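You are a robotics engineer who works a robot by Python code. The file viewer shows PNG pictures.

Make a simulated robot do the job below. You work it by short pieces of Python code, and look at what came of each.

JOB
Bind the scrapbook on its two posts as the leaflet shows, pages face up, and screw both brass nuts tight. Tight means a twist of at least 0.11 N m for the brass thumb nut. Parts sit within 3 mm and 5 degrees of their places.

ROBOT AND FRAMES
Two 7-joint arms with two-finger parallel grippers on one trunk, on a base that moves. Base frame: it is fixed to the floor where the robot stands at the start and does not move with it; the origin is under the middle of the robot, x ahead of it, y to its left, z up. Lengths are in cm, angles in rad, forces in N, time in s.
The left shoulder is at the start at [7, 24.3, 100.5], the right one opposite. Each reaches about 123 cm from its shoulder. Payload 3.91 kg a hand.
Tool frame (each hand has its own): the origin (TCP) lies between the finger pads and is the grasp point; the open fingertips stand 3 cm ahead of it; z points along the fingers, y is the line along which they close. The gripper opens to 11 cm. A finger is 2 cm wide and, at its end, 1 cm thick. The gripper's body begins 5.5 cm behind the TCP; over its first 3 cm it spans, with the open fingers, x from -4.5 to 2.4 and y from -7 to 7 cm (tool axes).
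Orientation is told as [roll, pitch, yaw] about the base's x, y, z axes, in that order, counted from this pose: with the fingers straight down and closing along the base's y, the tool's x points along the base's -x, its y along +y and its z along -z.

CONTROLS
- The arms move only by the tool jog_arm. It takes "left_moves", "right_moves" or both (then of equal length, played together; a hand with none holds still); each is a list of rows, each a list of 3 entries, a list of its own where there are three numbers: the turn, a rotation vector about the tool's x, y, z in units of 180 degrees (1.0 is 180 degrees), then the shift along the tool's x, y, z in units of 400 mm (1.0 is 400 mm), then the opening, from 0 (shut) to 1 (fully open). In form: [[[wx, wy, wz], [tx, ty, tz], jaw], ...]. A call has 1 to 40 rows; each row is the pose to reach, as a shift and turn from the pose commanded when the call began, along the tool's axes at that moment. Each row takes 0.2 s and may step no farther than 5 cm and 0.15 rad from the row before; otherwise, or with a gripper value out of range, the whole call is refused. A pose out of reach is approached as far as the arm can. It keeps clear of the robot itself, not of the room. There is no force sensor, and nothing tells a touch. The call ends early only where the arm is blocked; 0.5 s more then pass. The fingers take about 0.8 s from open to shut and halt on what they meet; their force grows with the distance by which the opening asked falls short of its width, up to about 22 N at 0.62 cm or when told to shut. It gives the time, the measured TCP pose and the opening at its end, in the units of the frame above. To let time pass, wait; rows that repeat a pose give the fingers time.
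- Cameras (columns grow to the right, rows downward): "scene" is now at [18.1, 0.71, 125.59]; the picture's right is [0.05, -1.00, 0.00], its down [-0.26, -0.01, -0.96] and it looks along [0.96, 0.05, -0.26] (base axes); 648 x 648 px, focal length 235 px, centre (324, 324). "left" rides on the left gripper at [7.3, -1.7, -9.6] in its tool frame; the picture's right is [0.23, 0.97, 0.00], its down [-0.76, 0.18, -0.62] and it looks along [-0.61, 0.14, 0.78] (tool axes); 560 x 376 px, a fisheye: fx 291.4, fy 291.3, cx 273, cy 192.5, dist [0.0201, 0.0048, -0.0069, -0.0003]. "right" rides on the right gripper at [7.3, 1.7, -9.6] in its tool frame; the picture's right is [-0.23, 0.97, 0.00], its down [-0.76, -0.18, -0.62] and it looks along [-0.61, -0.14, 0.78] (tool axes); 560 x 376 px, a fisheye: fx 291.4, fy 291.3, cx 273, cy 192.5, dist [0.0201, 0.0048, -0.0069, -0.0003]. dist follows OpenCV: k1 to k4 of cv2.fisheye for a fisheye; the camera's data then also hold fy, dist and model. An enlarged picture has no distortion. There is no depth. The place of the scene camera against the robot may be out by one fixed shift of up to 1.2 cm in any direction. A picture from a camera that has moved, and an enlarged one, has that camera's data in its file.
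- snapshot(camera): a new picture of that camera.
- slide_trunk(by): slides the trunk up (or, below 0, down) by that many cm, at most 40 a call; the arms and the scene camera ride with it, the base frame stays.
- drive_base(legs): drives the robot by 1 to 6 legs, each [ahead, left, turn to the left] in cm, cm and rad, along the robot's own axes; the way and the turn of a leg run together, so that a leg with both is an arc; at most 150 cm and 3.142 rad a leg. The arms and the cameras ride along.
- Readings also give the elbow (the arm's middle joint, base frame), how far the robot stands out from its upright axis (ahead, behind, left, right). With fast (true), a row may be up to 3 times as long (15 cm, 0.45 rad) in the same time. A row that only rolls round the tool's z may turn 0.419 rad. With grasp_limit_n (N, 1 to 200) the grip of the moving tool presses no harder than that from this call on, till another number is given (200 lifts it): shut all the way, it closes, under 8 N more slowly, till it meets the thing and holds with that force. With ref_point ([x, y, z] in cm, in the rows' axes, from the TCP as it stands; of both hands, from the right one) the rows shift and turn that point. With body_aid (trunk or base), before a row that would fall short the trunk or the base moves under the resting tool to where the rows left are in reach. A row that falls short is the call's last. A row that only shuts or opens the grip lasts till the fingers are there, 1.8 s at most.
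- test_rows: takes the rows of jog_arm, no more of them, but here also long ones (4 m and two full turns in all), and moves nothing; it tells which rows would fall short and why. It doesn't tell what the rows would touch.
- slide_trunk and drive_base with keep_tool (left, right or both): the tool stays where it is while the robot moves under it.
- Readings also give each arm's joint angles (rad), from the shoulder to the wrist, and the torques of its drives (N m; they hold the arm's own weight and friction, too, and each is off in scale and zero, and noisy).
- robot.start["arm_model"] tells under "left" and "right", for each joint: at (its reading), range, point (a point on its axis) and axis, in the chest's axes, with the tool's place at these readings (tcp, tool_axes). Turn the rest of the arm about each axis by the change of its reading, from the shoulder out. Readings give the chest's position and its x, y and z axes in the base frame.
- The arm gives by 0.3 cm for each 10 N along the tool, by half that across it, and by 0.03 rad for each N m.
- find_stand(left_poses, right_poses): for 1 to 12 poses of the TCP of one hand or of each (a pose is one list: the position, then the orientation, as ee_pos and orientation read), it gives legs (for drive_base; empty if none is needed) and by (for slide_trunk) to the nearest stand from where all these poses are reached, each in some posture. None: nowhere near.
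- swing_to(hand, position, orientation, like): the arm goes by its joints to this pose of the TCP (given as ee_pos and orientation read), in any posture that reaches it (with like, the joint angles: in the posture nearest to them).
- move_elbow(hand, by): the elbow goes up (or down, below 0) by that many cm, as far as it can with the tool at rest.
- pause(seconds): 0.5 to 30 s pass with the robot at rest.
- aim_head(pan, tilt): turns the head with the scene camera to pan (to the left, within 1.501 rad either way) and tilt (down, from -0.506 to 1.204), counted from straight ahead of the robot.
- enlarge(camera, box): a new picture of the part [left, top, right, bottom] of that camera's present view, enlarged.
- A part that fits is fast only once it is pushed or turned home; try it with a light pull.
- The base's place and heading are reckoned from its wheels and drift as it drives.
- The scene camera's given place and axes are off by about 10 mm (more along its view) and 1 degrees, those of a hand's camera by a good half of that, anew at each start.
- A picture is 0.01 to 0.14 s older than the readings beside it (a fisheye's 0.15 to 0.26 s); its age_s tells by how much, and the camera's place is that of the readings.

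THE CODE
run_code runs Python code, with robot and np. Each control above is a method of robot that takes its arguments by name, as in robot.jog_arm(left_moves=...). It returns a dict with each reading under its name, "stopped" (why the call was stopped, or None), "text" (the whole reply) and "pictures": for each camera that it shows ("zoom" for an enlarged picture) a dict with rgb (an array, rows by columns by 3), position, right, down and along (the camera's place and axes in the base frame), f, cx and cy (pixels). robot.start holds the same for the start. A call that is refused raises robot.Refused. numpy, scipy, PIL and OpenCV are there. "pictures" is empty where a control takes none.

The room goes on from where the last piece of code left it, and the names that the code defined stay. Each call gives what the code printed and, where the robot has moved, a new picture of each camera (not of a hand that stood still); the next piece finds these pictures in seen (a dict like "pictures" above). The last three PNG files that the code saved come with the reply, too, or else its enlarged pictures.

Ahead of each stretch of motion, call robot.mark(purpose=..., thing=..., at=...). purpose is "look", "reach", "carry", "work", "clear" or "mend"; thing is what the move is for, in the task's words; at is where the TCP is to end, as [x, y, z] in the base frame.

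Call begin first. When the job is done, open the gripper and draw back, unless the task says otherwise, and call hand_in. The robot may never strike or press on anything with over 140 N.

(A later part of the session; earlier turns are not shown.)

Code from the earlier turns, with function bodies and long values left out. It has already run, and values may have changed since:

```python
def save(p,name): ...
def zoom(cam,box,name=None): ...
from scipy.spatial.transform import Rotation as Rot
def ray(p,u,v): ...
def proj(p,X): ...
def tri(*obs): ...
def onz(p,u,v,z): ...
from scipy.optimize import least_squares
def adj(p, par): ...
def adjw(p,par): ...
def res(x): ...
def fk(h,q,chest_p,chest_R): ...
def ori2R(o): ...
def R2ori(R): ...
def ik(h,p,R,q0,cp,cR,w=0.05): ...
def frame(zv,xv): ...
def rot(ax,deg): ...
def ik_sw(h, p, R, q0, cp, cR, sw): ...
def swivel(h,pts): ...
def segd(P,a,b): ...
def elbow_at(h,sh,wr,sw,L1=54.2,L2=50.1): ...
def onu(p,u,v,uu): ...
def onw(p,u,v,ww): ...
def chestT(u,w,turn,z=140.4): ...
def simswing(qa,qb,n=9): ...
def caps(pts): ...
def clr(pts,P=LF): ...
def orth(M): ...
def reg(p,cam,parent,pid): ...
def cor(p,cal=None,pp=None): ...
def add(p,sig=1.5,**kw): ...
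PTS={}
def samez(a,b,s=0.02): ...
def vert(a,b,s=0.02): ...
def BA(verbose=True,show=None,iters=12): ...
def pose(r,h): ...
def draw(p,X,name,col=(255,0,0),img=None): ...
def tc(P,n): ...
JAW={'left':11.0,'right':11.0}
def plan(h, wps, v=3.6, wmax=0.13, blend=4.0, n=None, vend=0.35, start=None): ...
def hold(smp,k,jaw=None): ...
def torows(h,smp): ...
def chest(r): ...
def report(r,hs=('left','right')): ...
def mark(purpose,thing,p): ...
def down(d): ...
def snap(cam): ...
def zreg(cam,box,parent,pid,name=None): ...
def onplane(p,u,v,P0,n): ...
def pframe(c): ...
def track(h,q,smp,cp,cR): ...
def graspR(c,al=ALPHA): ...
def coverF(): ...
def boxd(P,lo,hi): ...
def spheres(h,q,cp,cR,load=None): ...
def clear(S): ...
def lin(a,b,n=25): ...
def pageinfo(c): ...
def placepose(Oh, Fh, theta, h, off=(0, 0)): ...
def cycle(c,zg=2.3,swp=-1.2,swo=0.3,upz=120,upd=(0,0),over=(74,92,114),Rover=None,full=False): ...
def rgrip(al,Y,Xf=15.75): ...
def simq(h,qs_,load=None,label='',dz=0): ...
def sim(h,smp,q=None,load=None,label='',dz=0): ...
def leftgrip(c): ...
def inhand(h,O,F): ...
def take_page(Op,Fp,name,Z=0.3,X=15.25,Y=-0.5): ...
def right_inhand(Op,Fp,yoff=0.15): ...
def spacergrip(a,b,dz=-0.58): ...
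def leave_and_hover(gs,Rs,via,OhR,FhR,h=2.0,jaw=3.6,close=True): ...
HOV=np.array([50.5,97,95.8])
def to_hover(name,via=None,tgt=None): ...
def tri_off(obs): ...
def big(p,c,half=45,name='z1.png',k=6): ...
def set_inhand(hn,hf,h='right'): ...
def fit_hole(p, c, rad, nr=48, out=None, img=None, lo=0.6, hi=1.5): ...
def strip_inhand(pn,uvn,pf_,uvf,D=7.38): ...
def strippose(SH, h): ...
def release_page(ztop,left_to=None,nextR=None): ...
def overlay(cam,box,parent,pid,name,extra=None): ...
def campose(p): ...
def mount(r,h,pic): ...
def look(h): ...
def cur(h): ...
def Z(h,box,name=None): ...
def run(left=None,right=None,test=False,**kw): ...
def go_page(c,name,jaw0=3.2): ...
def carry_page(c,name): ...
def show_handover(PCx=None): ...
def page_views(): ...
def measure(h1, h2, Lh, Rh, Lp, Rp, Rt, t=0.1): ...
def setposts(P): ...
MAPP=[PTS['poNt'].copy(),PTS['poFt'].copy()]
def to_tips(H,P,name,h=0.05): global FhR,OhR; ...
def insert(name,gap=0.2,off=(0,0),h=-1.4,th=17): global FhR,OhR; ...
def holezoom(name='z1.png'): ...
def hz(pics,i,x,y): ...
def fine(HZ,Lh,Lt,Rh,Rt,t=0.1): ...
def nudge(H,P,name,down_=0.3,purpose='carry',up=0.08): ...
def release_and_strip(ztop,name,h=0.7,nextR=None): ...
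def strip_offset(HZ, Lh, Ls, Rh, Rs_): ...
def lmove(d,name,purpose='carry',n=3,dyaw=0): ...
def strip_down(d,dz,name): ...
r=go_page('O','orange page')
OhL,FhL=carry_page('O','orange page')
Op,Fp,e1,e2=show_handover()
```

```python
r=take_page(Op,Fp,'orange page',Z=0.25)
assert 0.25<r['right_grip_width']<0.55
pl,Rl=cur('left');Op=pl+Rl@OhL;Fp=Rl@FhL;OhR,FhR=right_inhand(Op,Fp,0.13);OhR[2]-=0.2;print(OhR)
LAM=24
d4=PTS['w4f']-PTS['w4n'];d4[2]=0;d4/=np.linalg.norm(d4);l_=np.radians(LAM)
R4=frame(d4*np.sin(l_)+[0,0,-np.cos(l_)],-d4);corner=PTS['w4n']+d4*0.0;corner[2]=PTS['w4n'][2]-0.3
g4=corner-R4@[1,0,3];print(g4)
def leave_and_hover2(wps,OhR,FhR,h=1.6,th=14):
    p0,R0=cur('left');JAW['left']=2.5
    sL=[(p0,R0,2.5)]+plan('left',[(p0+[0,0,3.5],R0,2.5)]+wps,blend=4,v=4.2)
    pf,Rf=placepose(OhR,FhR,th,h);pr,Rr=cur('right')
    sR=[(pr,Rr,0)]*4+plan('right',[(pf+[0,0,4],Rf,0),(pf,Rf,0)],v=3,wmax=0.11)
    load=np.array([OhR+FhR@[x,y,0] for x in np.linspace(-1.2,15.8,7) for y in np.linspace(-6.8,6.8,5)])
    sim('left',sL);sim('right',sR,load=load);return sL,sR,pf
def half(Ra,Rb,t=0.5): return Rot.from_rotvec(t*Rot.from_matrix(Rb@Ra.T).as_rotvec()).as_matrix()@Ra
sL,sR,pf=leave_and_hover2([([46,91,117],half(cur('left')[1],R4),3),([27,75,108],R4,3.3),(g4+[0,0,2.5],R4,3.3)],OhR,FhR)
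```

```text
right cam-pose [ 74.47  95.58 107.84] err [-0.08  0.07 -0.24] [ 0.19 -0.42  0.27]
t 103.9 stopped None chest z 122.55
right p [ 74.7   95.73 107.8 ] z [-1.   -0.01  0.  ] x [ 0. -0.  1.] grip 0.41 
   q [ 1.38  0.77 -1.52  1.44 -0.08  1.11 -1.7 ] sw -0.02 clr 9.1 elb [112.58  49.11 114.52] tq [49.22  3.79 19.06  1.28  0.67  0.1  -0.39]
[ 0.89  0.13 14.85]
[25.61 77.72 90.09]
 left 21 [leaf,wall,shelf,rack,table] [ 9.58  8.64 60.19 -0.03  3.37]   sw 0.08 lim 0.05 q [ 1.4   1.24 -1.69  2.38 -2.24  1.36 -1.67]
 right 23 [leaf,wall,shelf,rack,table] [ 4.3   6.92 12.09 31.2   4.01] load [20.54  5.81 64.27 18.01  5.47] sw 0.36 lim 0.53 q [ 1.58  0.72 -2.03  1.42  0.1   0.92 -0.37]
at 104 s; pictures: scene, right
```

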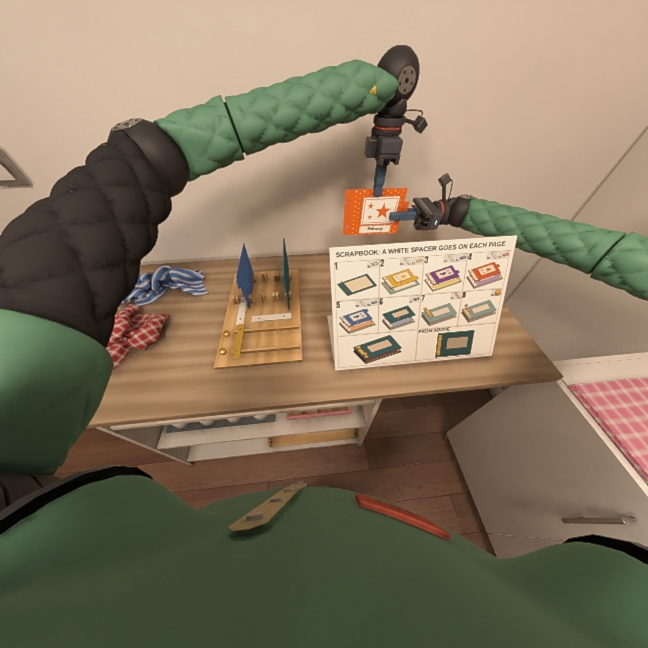

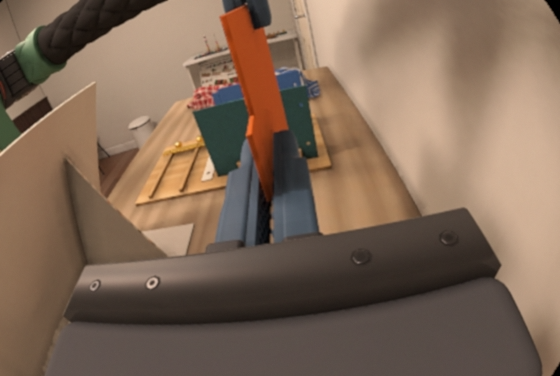

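```python
RACK={'B':([26.8,80.7,86.9],[27.5,99,99.95]),'G':([39.8,80.0,86.9],[40.35,99.2,100.75])}
HP=np.array([[x,y,z_] for x in np.linspace(-4.5,2.4,6) for y in np.linspace(-7,7,29) for z_ in(-5.5,-7,-8.5,-11)]+[[x,y,z_] for x in(6,7.3,8.5,9.7) for y in(-3.2,-1.7,-0.2) for z_ in(-8.6,-10,-11.5,-12.8)]+[[x,-1.2,-11.5] for x in(4,5,6)])
def rackclr(smp,keys):
    m=99
    for i,(p,R,j) in enumerate(smp):
        Fg=np.array([[x,s*(j/2+t),z_] for x in(-1,0,1) for s in(-1,1) for t,z_ in((0,3),(1,3),(0,0),(1.6,0),(0,-4),(1.8,-4))]);P=p+np.vstack([HP,Fg])@R.T
        m=min([m]+[boxd(P,*RACK[k]).min() for k in keys])
    return round(m,2)
sL,sR,pf=leave_and_hover2([([46,91,117],half(cur('left')[1],down(d4)),3),([27,74.5,106.5],half(down(d4),R4,0.6),3.3),(g4+[0,-0.6,7],R4,3.3),(g4+[0,0,2.0],R4,3.3)],OhR,FhR)
print(rackclr(sL,'BG'),rackclr([(g4,R4,3.3)],'BG'))
assert rackclr(sL,'BG')>0.9
mark('carry','orange page',pf);r=run(sL,sR)
m1=Z('left',[215,40,385,270],'z1.png')
```

```text
left 21 [leaf,wall,shelf,rack,table] [11.03  8.64 60.19 -0.03  2.87]   sw 0.05 lim 0.09 q [ 1.29  1.24 -1.58  2.38 -2.26  1.38 -1.69]
 right 23 [leaf,wall,shelf,rack,table] [ 4.3   6.92 12.09 31.2   4.01] load [20.54  5.81 64.27 18.01  5.47] sw 0.36 lim 0.53 q [ 1.58  0.72 -2.03  1.42  0.1   0.92 -0.37]
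0.82 0.82
Traceback (most recent call last):
  File "code72", line 12, in <module>
    assert rackclr(sL,'BG')>0.9
           ^^^^^^^^^^^^^^^^^^^^
AssertionError
at 104 s; pictures: none, as the robot has not moved
```

```python
RACK={'B':([26.8,81.9,86.9],[27.5,99,99.95]),'b':([27.1,80.7,96.5],[27.5,99,99.95]),'G':([39.8,80.0,86.9],[40.35,99.2,100.75])}
print(rackclr(sL,'BbG'),rackclr([(g4,R4,3.3)],'BbG'))
assert rackclr(sL,'BbG')>0.9
mark('carry','orange page',pf);r=run(sL,sR)
m1=Z('left',[215,40,385,270],'z1.png')
```

```text
1.07 1.07
left cam-pose [25.99 77.83 91.91] err [ 0.38  0.11 -0.18] [-0.25 -0.3   0.09]
right cam-pose [75.13 96.08 95.57] err [-0.36  0.24  0.2 ] [ 0.17 -0.23 -0.2 ]
t 110.0 stopped None chest z 122.04
left p [25.99 77.62 92.09] z [-0.01  0.41 -0.91] x [ 0.02 -0.91 -0.41] grip 3.31 
   q [ 1.3   1.23 -1.58  2.4  -2.26  1.4  -1.67] sw 0.04 clr 26.3 elb [-22.1   56.69 116.27] tq [16.14  2.62 20.88 -4.49 -0.24 -0.44  0.18]
right p [75.33 96.06 95.48] z [-0.96  0.13 -0.24] x [0.14 0.99 0.  ] grip 0.41 
   q [ 1.59  0.73 -2.02  1.45  0.1   0.9  -0.37] sw 0.36 clr 8.7 elb [111.4   50.81 121.46] tq [49.51 -0.26 17.92 -3.3   0.66  0.44 -0.41]
at 110 s; pictures: scene, right, left, z1.png
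```

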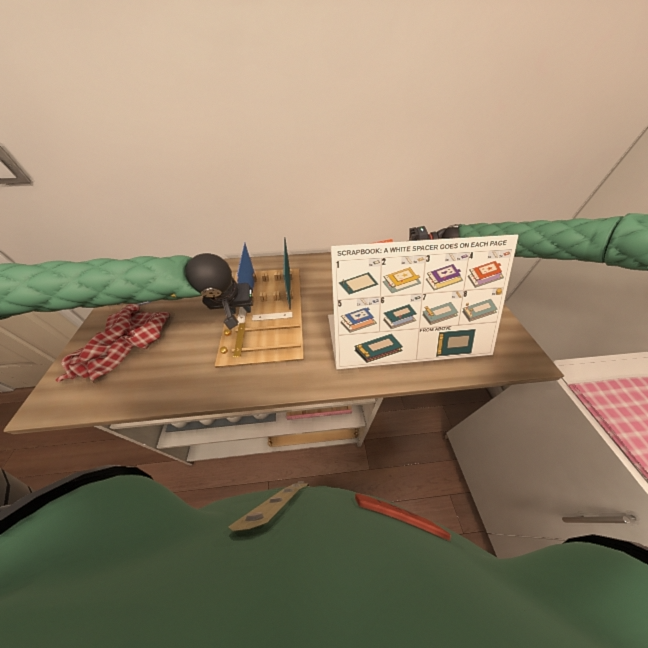

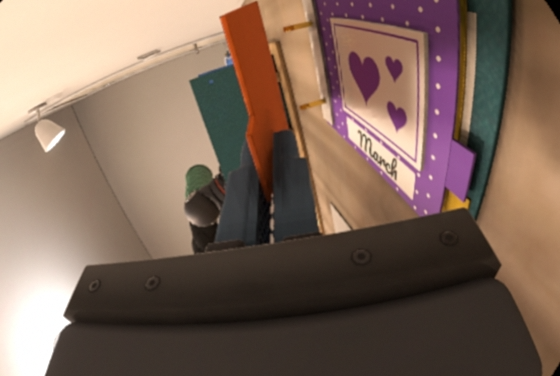

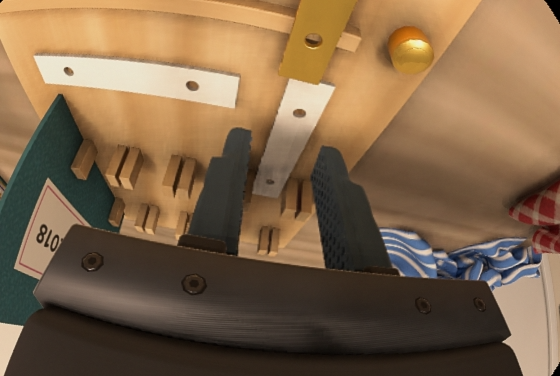

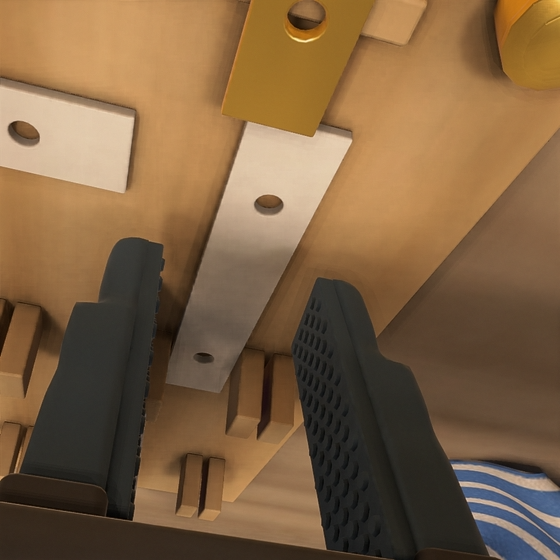

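```python
from scipy.optimize import brentq
def flat_pair(pa,a,pb,b,D=7.38):
    z0=brentq(lambda z0:np.linalg.norm(onz(cor(pa),*a,z0)-onz(cor(pb),*b,z0))-D,80,93);return onz(cor(pa),*a,z0),onz(cor(pb),*b,z0)
print(flat_pair(m1,(268.5,203),m1,(203.5,357)),PTS['w4n'],PTS['w4f'])
m2=Z('left',[25,35,245,135],'z1.png');m3=Z('left',[365,5,458,98],'z2.png')
print(onz(cor(m1),268.5,203,87.25),onz(cor(m1),203.5,357,87.25),onz(cor(m1),24,132.5,87.25),onz(cor(m1),306,21,88.13),PTS['w3l'],PTS['brf'])
```

```text
(array([25.54, 77.92, 87.08]), array([25.46, 85.3 , 87.08])) [25.6  78.03 87.24] [25.48 85.4  87.24]
[25.58 77.75 87.25] [25.51 85.01 87.25] [31.06 77.45 87.25] [26.43 73.05 88.13] [31.21 77.67 87.25] [26.5  73.15 88.12]
at 110 s; pictures: z1.png, z2.png
```

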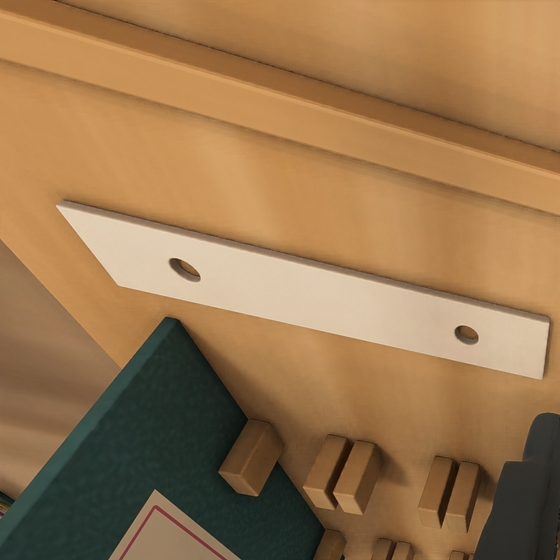

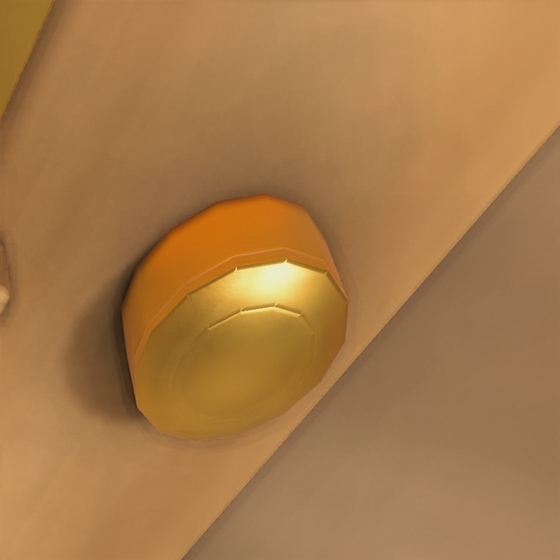

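```python
print('w3',flat_pair(m2,(466,335),m2,(184.5,269)))
a,b=flat_pair(m1,(268.5,203),m1,(203.5,357));corner=a.copy();corner[2]-=0.33
g4=corner-R4@[1,0,3];print(g4);mark('reach','white spacer',g4)
r=run(left=hold(plan('left',[(g4+[0,0,0.9],R4,3.2),(g4,R4,3.1)],v=1.2,vend=0.25,blend=0.5),1,jaw=0.0))
m1=Z('left',[215,40,385,270],'z1.png')
```

```text
w3 (array([31.14, 77.69, 87.04]), array([38.52, 77.8 , 87.04]))
[25.54 77.62 89.89]
left cam-pose [25.56 77.72 90.09] err [0.02 0.1  0.19] [0.25 0.03 0.17]
t 111.6 stopped None chest z 122.05
left p [25.59 77.47 90.05] z [-0.01  0.41 -0.91] x [ 0.02 -0.91 -0.41] grip 2.05 
   q [ 1.27  1.23 -1.59  2.39 -2.3   1.38 -1.66] sw 0.05 clr 26.6 elb [-22.28  56.29 115.62] tq [18.11  2.03 20.42 -4.06 -0.36 -0.47  0.12]
at 112 s; pictures: scene, left, z1.png
```

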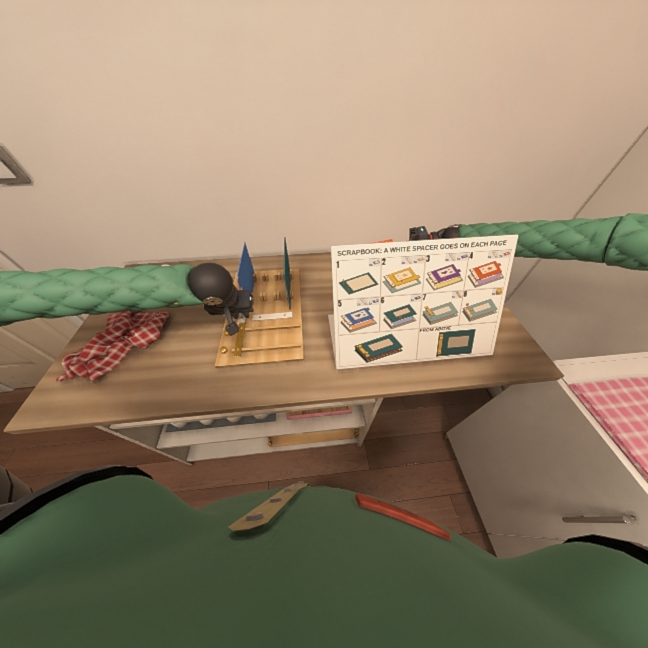

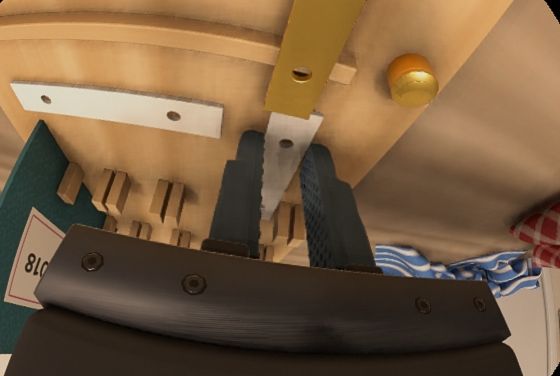

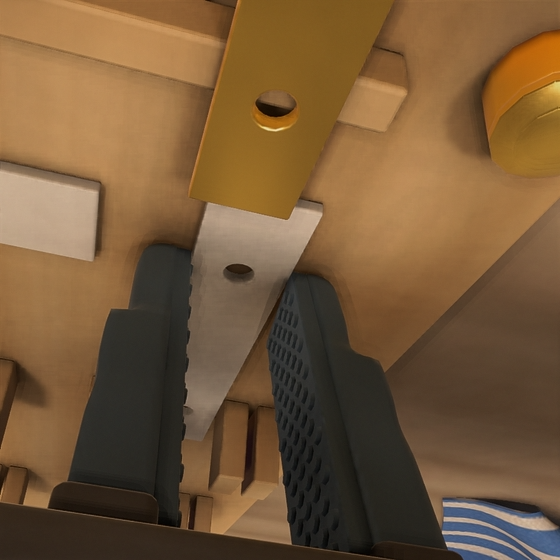

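```python
p0,R0=cur('left');Rc=down(coverF()[:,1])
SPL4=np.array([R0.T@(np.array([25.54+x,w_,87.0])-p0) for x in(-1.1,1.1) for w_ in np.linspace(75.7,87.7,7)])
s1_=plan('left',[(p0+[0,0.22,0.7],R0,0),(p0+[-0.08,0.22,3.5],R0,0)],v=1.3,vend=1.3,blend=0.3)
s2_=plan('left',[(p0+[-2.2,0.2,7],R0,0),(p0+[-2.2,1.0,17.5],R0,0),([43,90,108.5],Rc,0),([HOV[0],HOV[1],107],Rc,0),(HOV,Rc,0)],start=s1_[-1][:2],v=4,blend=3)
smp=s1_+s2_;sim('left',smp,load=SPL4);print(rackclr(smp,'BbG'),[min(boxd(p+SPL4@R.T,*RACK[k]).min() for k in 'BbG').round(1) for p,R,j in smp])
mark('carry','white spacer',HOV);r=run(left=smp);h1,h2=page_views()
```

```text
left 22 [leaf,wall,shelf,rack,table] [11.16  8.97 78.58 -0.53  1.45] load [17.03  6.5  88.02  0.    1.69] sw -0.07 lim 0.11 q [ 1.43  0.61 -1.5   1.63 -1.69  1.56 -2.05]
0.88 [np.float64(0.2), np.float64(0.2), np.float64(0.2), np.float64(0.2), np.float64(0.9), np.float64(2.1), np.float64(2.4), np.float64(2.9), np.float64(4.2), np.float64(3.9), np.float64(4.4), np.float64(4.2), np.float64(1.5), np.float64(1.3), np.float64(3.9), np.float64(6.4), np.float64(8.5), np.float64(8.7), np.float64(8.6), np.float64(8.6), np.float64(8.6), np.float64(8.6)]
left cam-pose [50.62 96.74 95.61] err [ 0.12 -0.26 -0.19] [0.03 0.02 0.  ]
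t 117.2 stopped None chest z 122.18
left p [50.46 96.62 95.75] z [-0.  0. -1.] x [-0.14 -0.99 -0.  ] grip 2.05 
   q [ 1.43  0.62 -1.5   1.68 -1.7   1.57 -2.02] sw -0.07 clr 21.8 elb [  3.97  76.93 115.96] tq [37.41 -2.29 25.02 -5.93 -0.25 -0.48  0.38]
at 117 s; pictures: scene, left, z1.png, z2.png
```

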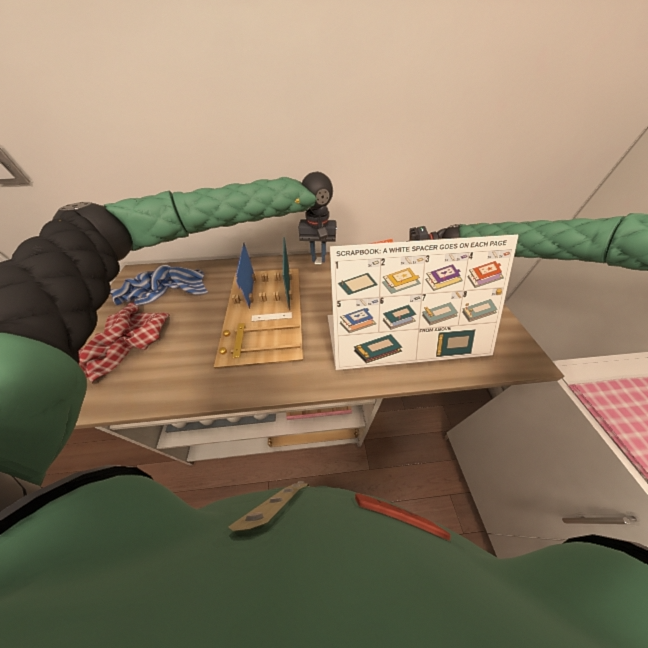

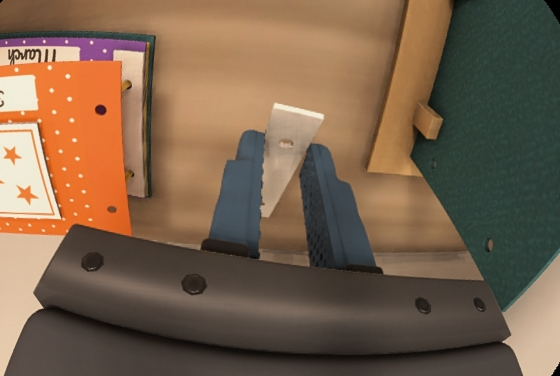

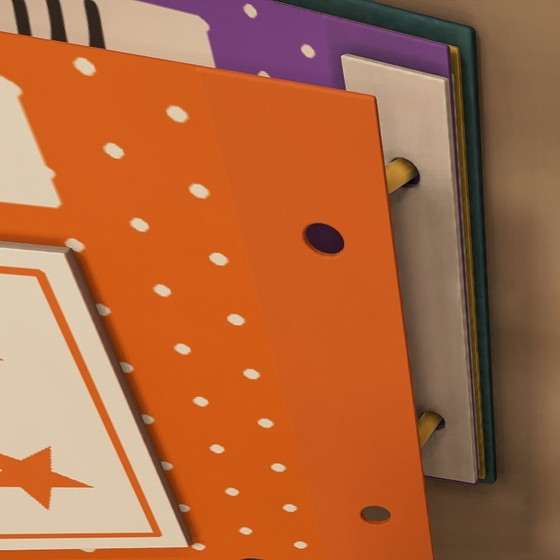

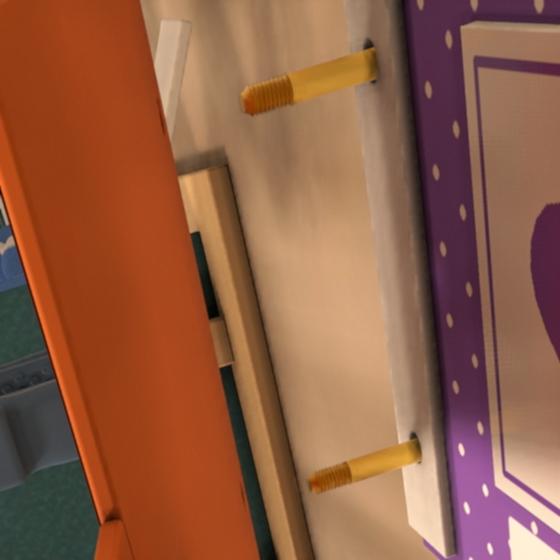

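```python
setposts(MAPP);COV={k:PTS[k].copy() for k in('cvNL','cvFL','cvNR','cvFR','poNt','poFt')}
def register(p,obs):
    def f(t):
        q=dict(cor(p));q['position']=q['position']+t
        return np.r_[np.concatenate([proj(q,X)[0]-uv for X,uv in obs])/1.0,t/0.15]
    s=least_squares(f,np.zeros(3));q=dict(p);q['position']=p['position']+s.x;print('  cam shift',s.x,'res',s.fun[:-3]);return q
def measure2(h1,h2,Lh,Rh,Lc,Rt,t=0.1):
    a=register(h1,[(COV['cvNL'],Lc[0]),(COV['cvFL'],Lc[1])]);b=register(h2,[(COV['poNt'],Rt[0]),(COV['poFt'],Rt[1])])
    n_=(cur('right')[1]@FhR)[:,2]*t;Fc=coverF();H=[]
    for i,k in enumerate('NF'):
        h_=tri_off([(a,*Lh[i],np.zeros(3)),(b,*Rh[i],-n_)]);H.append(h_[0]);print(k,*h_,'offset XYZ',(Fc.T@(h_[0]-COV['po'+k+'t'])).round(3))
    return H,[COV['poNt'].copy(),COV['poFt'].copy()]
H,P=measure2(h1,h2,[(324,238),(375,513.5)],[(243,498),(162,118)],[(474,28),(495,483)],[(309,486),(241,103)])
H2,P2=measure(h1,h2,[(324,238),(375,513.5)],[(243,498),(162,118)],[(405,170),(433,419)],[(415,450),(370,62)],[(309,486),(241,103)])
```

```text
cam shift [-0.12  0.09  0.05] res [ 0.68 -0.06 -0.87  0.27]
  cam shift [-0.14  0.13 -0.05] res [-0.54 -0.44  0.43  0.22]
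N [60.58 95.13 91.6 ] [0.03 0.03] offset XYZ [-0.29  0.11  1.54]
F [ 61.66 102.45  91.61] [0.02 0.02] offset XYZ [-0.24  0.13  1.56]
N hole [60.64 94.99 91.63] [0.04 0.04] pred [60.69 95.06 91.83] | post [60.85 94.86 87.56] [0.03 0.03] tip [60.87 94.81 90.07] map [60.84 94.98 90.06] | off [-0.21  0.13]
F hole [ 61.72 102.31  91.64] [0. 0.] pred [ 61.75 102.37  91.86] | post [ 61.9  102.18  87.55] [0.01 0.01] tip [ 61.9  102.17  90.08] map [ 61.88 102.29  90.06] | off [-0.18  0.13]
spacing 7.400130292130356 7.395355498318124
at 117 s; pictures: none, as the robot has not moved
```

```python
def to_tips(H,P,name,h=0.22,th=14):
    global OhR,FhR
    setposts(P);OhR,FhR=set_inhand(*H);pf,Rf=placepose(OhR,FhR,th,h);pf1,_=placepose(OhR,FhR,th,0.8)
    mark('carry',name,pf);run(right=plan('right',[(pf1,Rf,0),(pf,Rf,0)],v=0.8,vend=0.25));return holezoom()
HZ=to_tips([h_+[0.025,0,0] for h_ in H],P,'orange page')
```

```text
right cam-pose [75.56 95.98 94.12] err [-0.02  0.18 -0.11] [-0.4  -0.03 -0.37]
t 118.1 stopped None chest z 122.18
right p [75.66 95.88 94.03] z [-0.96  0.13 -0.24] x [ 0.14  0.99 -0.01] grip 0.41 
   q [ 1.58  0.73 -2.02  1.44  0.09  0.91 -0.38] sw 0.36 clr 9.3 elb [111.62  51.07 120.68] tq [49.22  0.93 18.53 -2.75  0.69  0.37 -0.43]
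at 118 s; pictures: scene, right, z1.png
```

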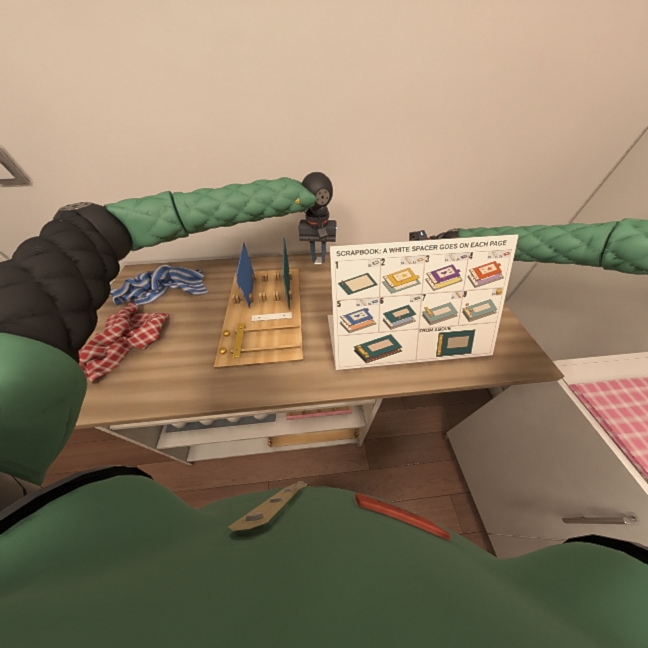

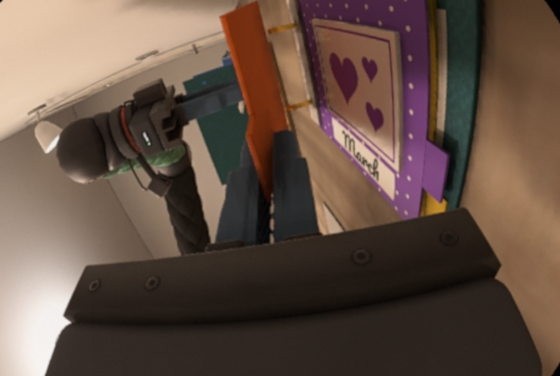

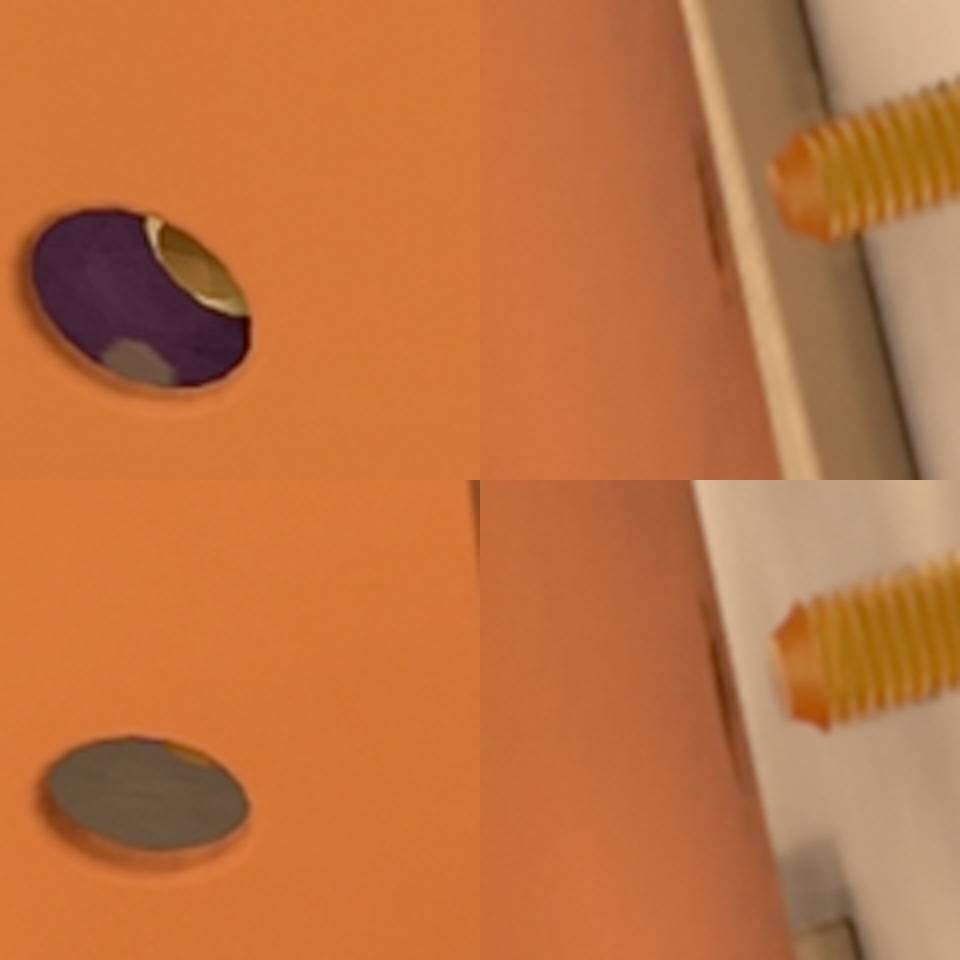

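```python
H,P=fine(HZ,[(141,298),(148,793)],[(205,260),(203,733)],[(712,218),(724,690)],[(777,193),(779,672)])
```

```text
hole [61.15 95.16 90.23] [0.01 0.01] tip [61.13 95.16 89.84] [0.01 0.01] offset XYZ [0.02 0.01 0.39]
hole [ 62.18 102.44  90.22] [0.07 0.07] tip [ 62.13 102.44  89.87] [0.06 0.06] offset XYZ [0.04 0.01 0.35]
at 118 s; pictures: none, as the robot has not moved
```

```python
j1=insert('orange page',gap=0.37,off=(0.03,0.01))
k1=Z('left',[240,95,333,188],'z2.png');k2=Z('left',[220,150,313,243],'z3.png')
```

```text
right cam-pose [75.36 96.08 93.1 ] err [0.03 0.08 0.03] [0.17 0.23 0.24]
t 119.4 stopped None chest z 122.65
right p [75.52 95.93 92.97] z [-0.95  0.12 -0.29] x [ 0.13  0.99 -0.01] grip 0.41 
   q [ 1.59  0.71 -2.06  1.44  0.08  0.89 -0.38] sw 0.39 clr 8.9 elb [111.08  51.76 121.75] tq [48.65  0.15 17.18 -2.59  0.61  0.4  -0.4 ]
at 119 s; pictures: scene, right, z1.png, z2.png, z3.png
```

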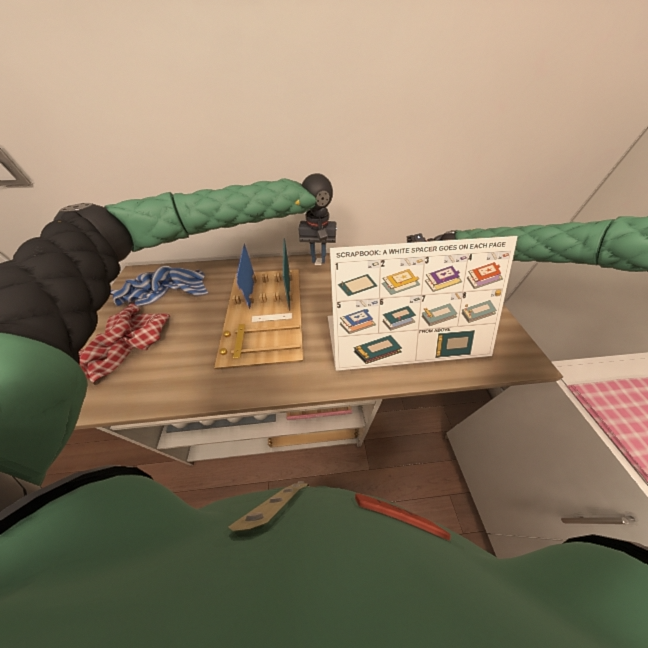

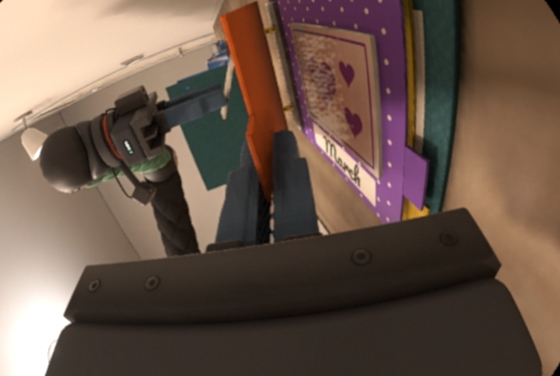

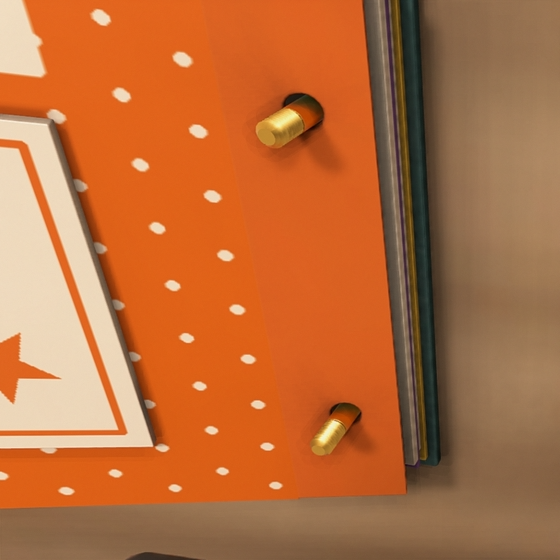

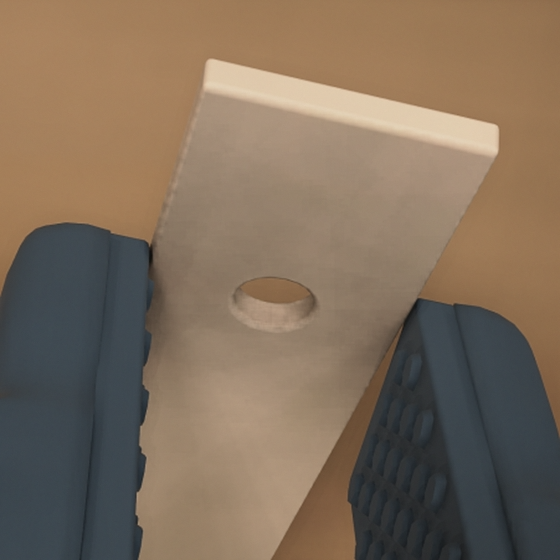

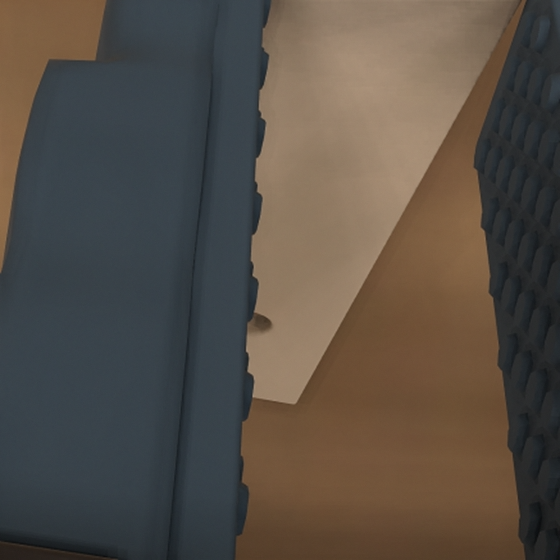

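```python
def fit_strip(obs,O0,F0,half_w=1.1,verbose=True):
    # obs: (pic,(u,v),point in strip frame [across(right), along(far), up]); returns strip frame in left tool axes
    p,R=cur('left')
    def f(x):
        F=Rot.from_rotvec(x[3:]).as_matrix()@F0;O=O0+x[:3]
        return np.r_[np.concatenate([proj(cor(q),p+R@(O+F@np.array(X,float)))[0]-uv for q,uv,X in obs])/1.5,x[:3]/0.5,x[3:]/0.05,(F[:,2]@[0,1,0])/0.01]
    s=least_squares(f,np.zeros(6))
    if verbose: print('dx',s.x[:3],np.degrees(s.x[3:]),'res',s.fun[:2*len(obs)])
    return O0+s.x[:3],Rot.from_rotvec(s.x[3:]).as_matrix()@F0
Fs0=R4.T@np.array([np.cross(d4,[0,0,1]),d4,[0,0,1]]).T;Os0=R4.T@(np.array([25.5,81.6,86.93])-g4)
OS,FS=fit_strip([(k1,(203,92),(1.1,-6,0.15)),(k1,(498,156),(-1.1,-6,0.15)),(k1,(274,304),(0,-3.69,0.15)),(k1,(275,290),(0,-3.69,0)),(k2,(297,404),(-1.1,6,0.15))],Os0,Fs0)
print(OS,FS,OS-3.69*FS[:,1],OS+3.69*FS[:,1])
pl,Rl=cur('left');SC=np.array([[x,y,z_] for x in(-1.1,1.1) for y in(-6,6) for z_ in(-.15,.15)]+[[0,3.69,0.15],[0,-3.69,0.15]])
q=Z('right',[185,40,285,140]);draw(q,pl+(OS+SC@FS.T)@Rl.T,'z1.png');q=Z('scene',[290,215,350,275]);draw(q,pl+(OS+SC@FS.T)@Rl.T,'z2.png');draw(k2,pl+(OS+SC@FS.T)@Rl.T,'z3.png');
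```

```text
dx [-0.18  0.02  0.4 ] [0.37 1.48 0.1 ] res [ 0.75 -1.54 -0.59 -0.48 -0.27  1.55 -0.08  1.3   0.22 -0.72]
[-2.62 -0.    4.73] [[ 0.   -0.9  -0.43]
 [-1.   -0.    0.01]
 [-0.01  0.43 -0.9 ]] [0.71 0.01 3.14] [-5.95 -0.02  6.32]
at 119 s; pictures: z1.png, z2.png, z3.png
```

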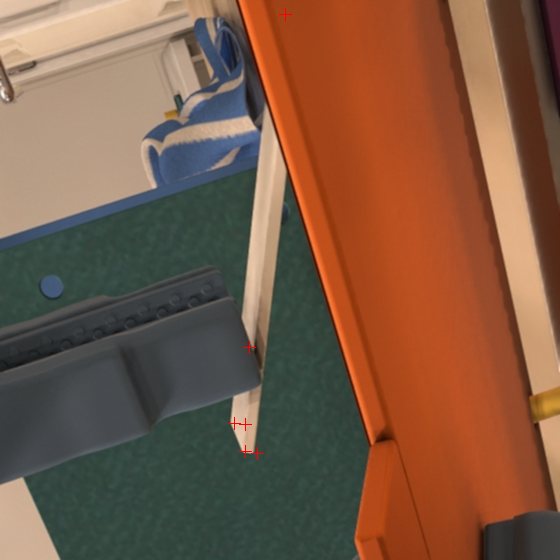

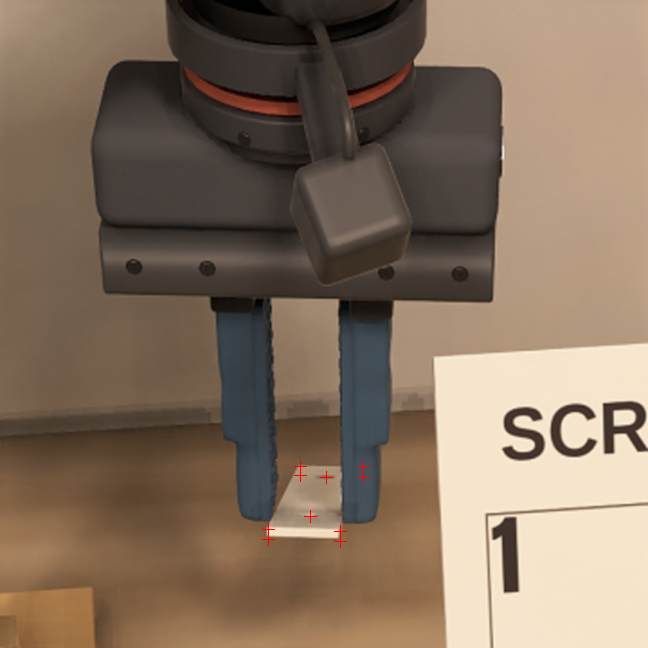

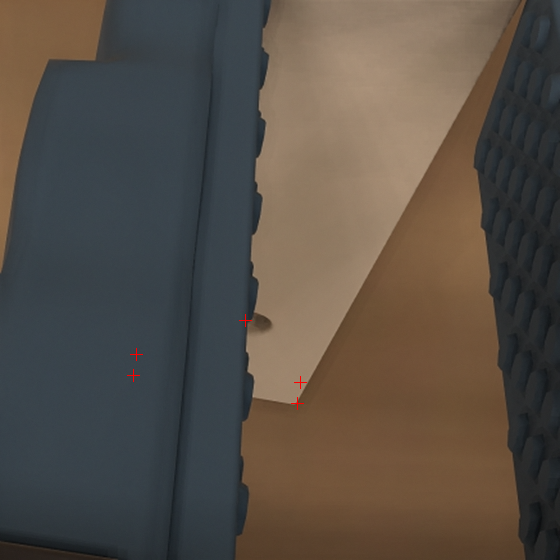

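```python
setposts(MAPP)
def strippose2(h,dx=0):
    Fc=coverF();R=Fc@FS.T;return (PTS['poNt']+PTS['poFt'])/2+[0,0,h]+dx*Fc[:,0]-R@OS,R
def release_and_strip2(ztop,name,h=0.6,nextR=None):
    ps,Rs=strippose2(h);sR=release_page(ztop,nextR=nextR);p0,R0=cur('left')
    sL=[(p0,R0,0)]*8+plan('left',[(strippose2(h+2.2,-5.5)[0],Rs,0),(strippose2(h+1.3,-1)[0],Rs,0),(ps,Rs,0)],v=2.2,wmax=0.09,blend=1.5)
    ld=OS+SC@FS.T;sim('right',sR);sim('left',sL,load=ld);print([((p+ld@R.T)[:,0].max().round(1).item(),(p+ld@R.T)[:,2].min().round(1).item()) for p,R,j in sL[8:]]);mark('clear',name,sR[-1][0]);return run(sL,sR)
r=release_and_strip2(87.55,'orange page')
a=Z('left',[190,40,390,240],'z1.png');b=Z('right',[270,150,380,260],'z2.png')
```

```text
opening 6.749456405001572
 right 23 [leaf,wall,shelf,rack,table] [ 4.54  6.78 11.17 31.56  2.07]   sw 0.03 lim 0.49 q [ 1.4   0.8  -1.57  1.31 -0.04  1.26 -1.73]
 left 18 [leaf,wall,shelf,rack,table] [ 7.55  9.09 70.01  3.03  4.6 ] load [26.68  5.84 85.12  8.72  2.32] sw -0.04 lim 0.45 q [ 1.41  0.5  -1.59  1.78 -2.17  1.42 -1.74]
[(53.4, 88.6), (54.2, 89.3), (55.2, 90.2), (56.2, 91.1), (57.2, 92.1), (58.6, 92.5), (60.6, 92.1), (62.1, 91.7), (62.9, 91.0), (63.3, 90.5)]
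left cam-pose [60.8  94.33 93.83] err [0.02 0.06 0.03] [-0.14 -0.08 -0.07]
right cam-pose [ 83.07  95.73 108.08] err [ 0.07 -0.27 -0.02] [-0.19 -0.09  0.05]
t 125.1 stopped None chest z 122.48
left p [60.64 94.18 93.82] z [ 0.05  0.43 -0.9 ] x [-0.12 -0.89 -0.43] grip 2.05 
   q [ 1.42  0.51 -1.59  1.81 -2.17  1.44 -1.72] sw -0.04 clr 11.3 elb [  9.86  78.58 115.32] tq [37.29 -3.79 25.87 -5.44 -0.3  -0.53  0.23]
right p [ 83.05  95.85 107.93] z [-1. -0. -0.] x [-0.    0.01  1.  ] grip 3.09 
   q [ 1.41  0.82 -1.57  1.34 -0.04  1.25 -1.72] sw 0.03 clr 14.1 elb [114.18  47.18 116.12] tq [48.54  3.2  18.91  0.44  0.83  0.35 -0.36]
at 125 s; pictures: scene, right, left, z1.png, z2.png
```

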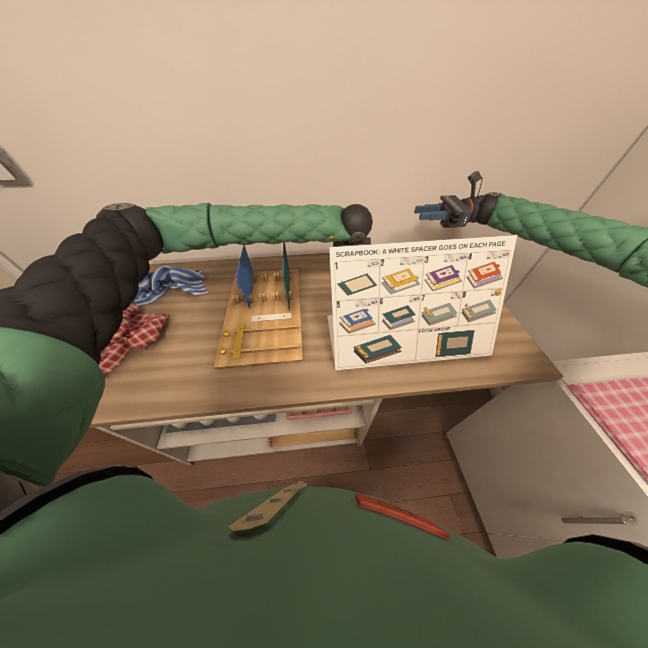

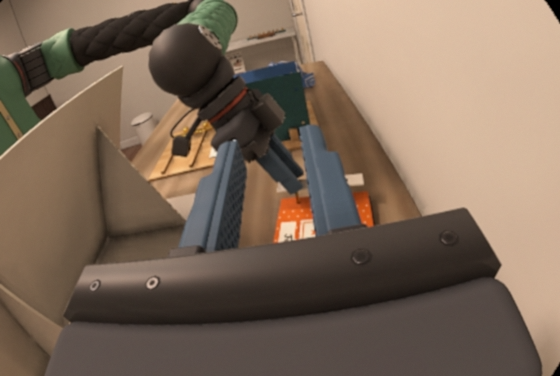

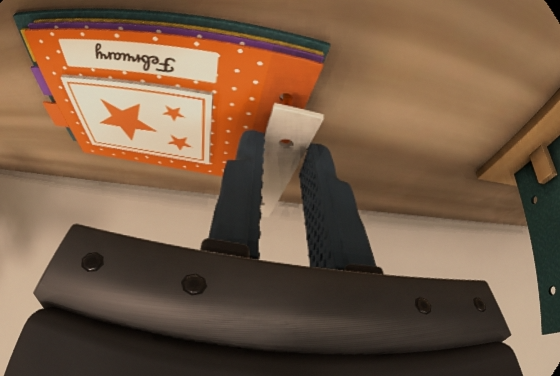

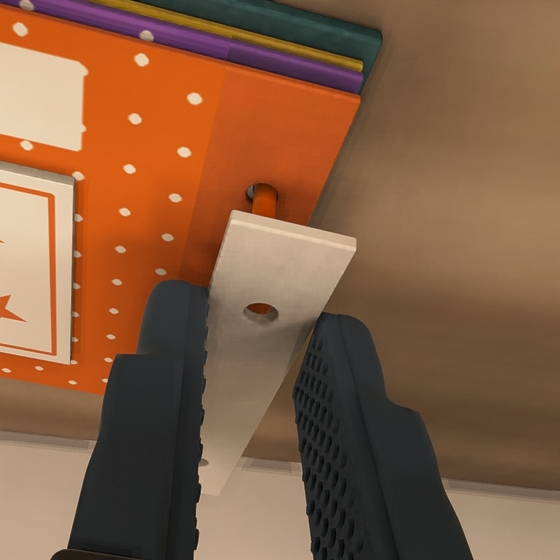

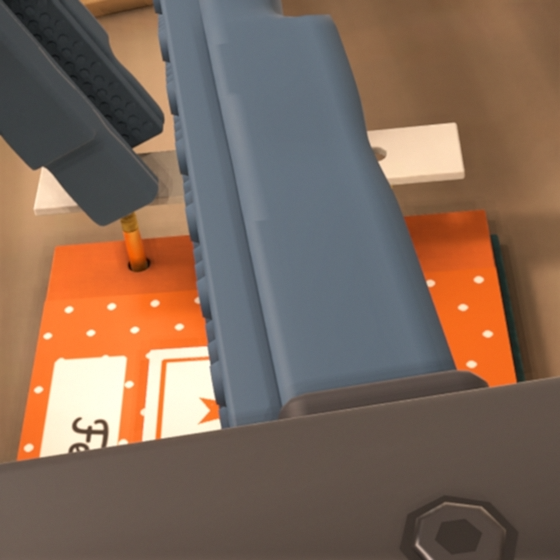

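```python
a=Z('left',[245,68,338,161],'z1.png');b=Z('right',[272,145,372,245],'z2.png');c=Z('left',[262,10,355,103],'z3.png')
```

```text
at 125 s; pictures: z1.png, z2.png, z3.png
```

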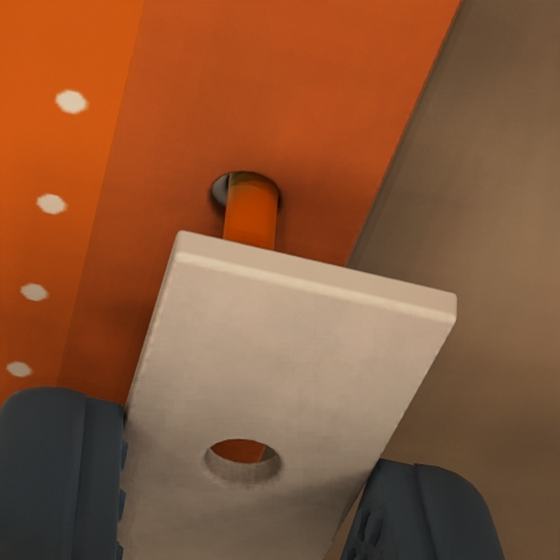

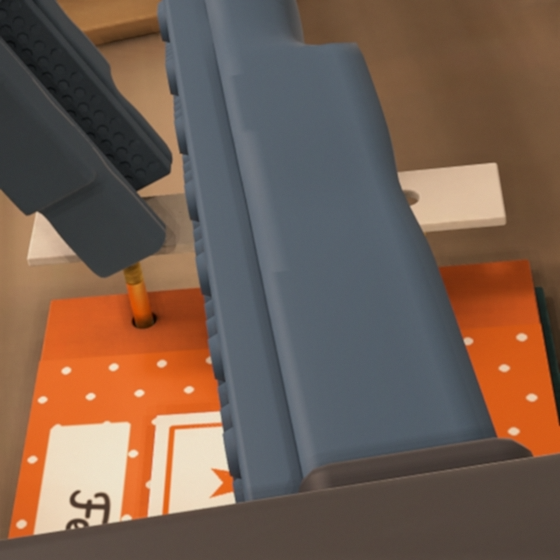

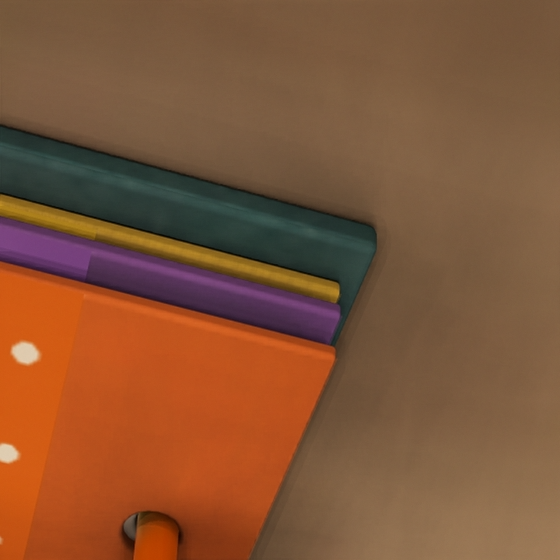

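```python
def joint_fit(Lobs,Robs,Sobs,Lline=()):
    # Lobs/Robs: (pic,uv,world point on the book); Sobs: right camera on the strip; unknown: left shift/turn, right shift
    pl,Rl=cur('left')
    def cams(x):
        Rr_=Rot.from_rotvec(x[6:9]).as_matrix()
        def L(p):
            q=cor(p);q['position']=Rr_@(q['position']-pl)+pl+x[:3]
            for k in('right','down','along'): q[k]=Rr_@q[k]
            return q
        def R_(p):
            q=cor(p);q['position']=q['position']+x[3:6];return q
        return L,R_,pl+x[:3]+Rr_@Rl@(OS+x[9:12]),Rr_@Rl@Rot.from_rotvec([0,x[12],0]).as_matrix()@FS
    def f(x):
        L,R_,O,F=cams(x);r=[(proj(L(p),X)[0]-uv)/2 for p,uv,X in Lobs]+[(proj(R_(p),X)[0]-uv)/1.2 for p,uv,X in Robs]+[(proj(R_(p),O+F@np.array(X,float))[0]-uv)/1.2 for p,uv,X in Sobs]
        for p,uv,A,B in Lline:
            a_,b_=proj(L(p),[A,B]);d=(b_-a_)/np.linalg.norm(b_-a_);e=np.array(uv)-a_;r.append([(e[0]*d[1]-e[1]*d[0])/2.5])
        return np.r_[np.concatenate(r),x[:6]/0.15,x[6:9]/0.003,x[9:12]/0.03,x[12]/0.01]
    s=least_squares(f,np.zeros(13));L,R_,O,F=cams(s.x);Fc=coverF();print('x',s.x,'res',s.fun[:-13])
    off=[Fc.T@(O+sg*3.69*F[:,1]-PTS['po'+k+'t']) for sg,k in((-1,'N'),(1,'F'))];print('offsets XYZ',off[0].round(3),off[1].round(3));return off
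tN=PTS['poNt'];zo=87.76
off=joint_fit([(a,(253,194),np.r_[tN[:2],zo]),(c,(375,247),COV['cvNL'])],[(b,(144,319),np.r_[tN[:2],zo]),(b,(133,274),tN-[0,0,1.0]),(b,(541,288),COV['cvFL'])],
 [(b,(28,259),(1.1,-6,.15)),(b,(36,214),(-1.1,-6,.15)),(b,(497,163),(-1.1,6,.15)),(b,(505,217),(1.1,6,.15))],[(a,(234,451),tN,tN-[0,0,2])])
```

```text
x [-0.14 -0.1   0.2   0.01  0.11  0.12 -0.    0.01 -0.01  0.07 -0.05  0.04 -0.01] res [-0.96  1.61  3.92  0.67 -1.18 -1.77  0.99  6.09 -0.91 -1.23 -0.86  1.91  1.27 -3.98  0.07 -0.72  0.67 -0.47 -2.17]
offsets XYZ [-0.07 -0.12  0.72] [-0.02 -0.12  0.77]
at 125 s; pictures: none, as the robot has not moved
```

```python
e=Z('left',[0,0,93,93],'z1.png')
off=joint_fit([(a,(253,194),np.r_[tN[:2],zo])],[(b,(144,319),np.r_[tN[:2],zo]),(b,(133,274),tN-[0,0,1.0])],
 [(b,(28,259),(1.1,-6,.15)),(b,(36,214),(-1.1,-6,.15)),(b,(497,163),(-1.1,6,.15)),(b,(505,217),(1.1,6,.15))],[(a,(234,451),tN,tN-[0,0,2])])
print(onz(cor(c),375,247,86.5),onz(cor(c),0,148,86.5),COV['cvNL'],COV['cvNR'],onz(cor(b),541,288,86.5),COV['cvFL'])
draw(e,[COV['cvNR']],'z1.png');
```

```text
x [-0.12 -0.06  0.15  0.07  0.13  0.14  0.    0.   -0.    0.08 -0.05  0.03 -0.  ] res [ 1.4   1.98 -1.93 -2.58  0.24  5.31 -0.32  1.9   1.53 -3.71 -0.19 -0.46  0.73 -0.61 -0.7 ]
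offsets XYZ [-0.04 -0.09  0.7 ] [-0.03 -0.09  0.72]
[59.23 92.01 86.5 ] [63.03 91.49 86.5 ] [58.92 92.04 86.51] [77.87 89.34 86.51] [ 61.19 105.49  86.5 ] [ 60.97 105.62  86.48]
at 125 s; pictures: z1.png
```

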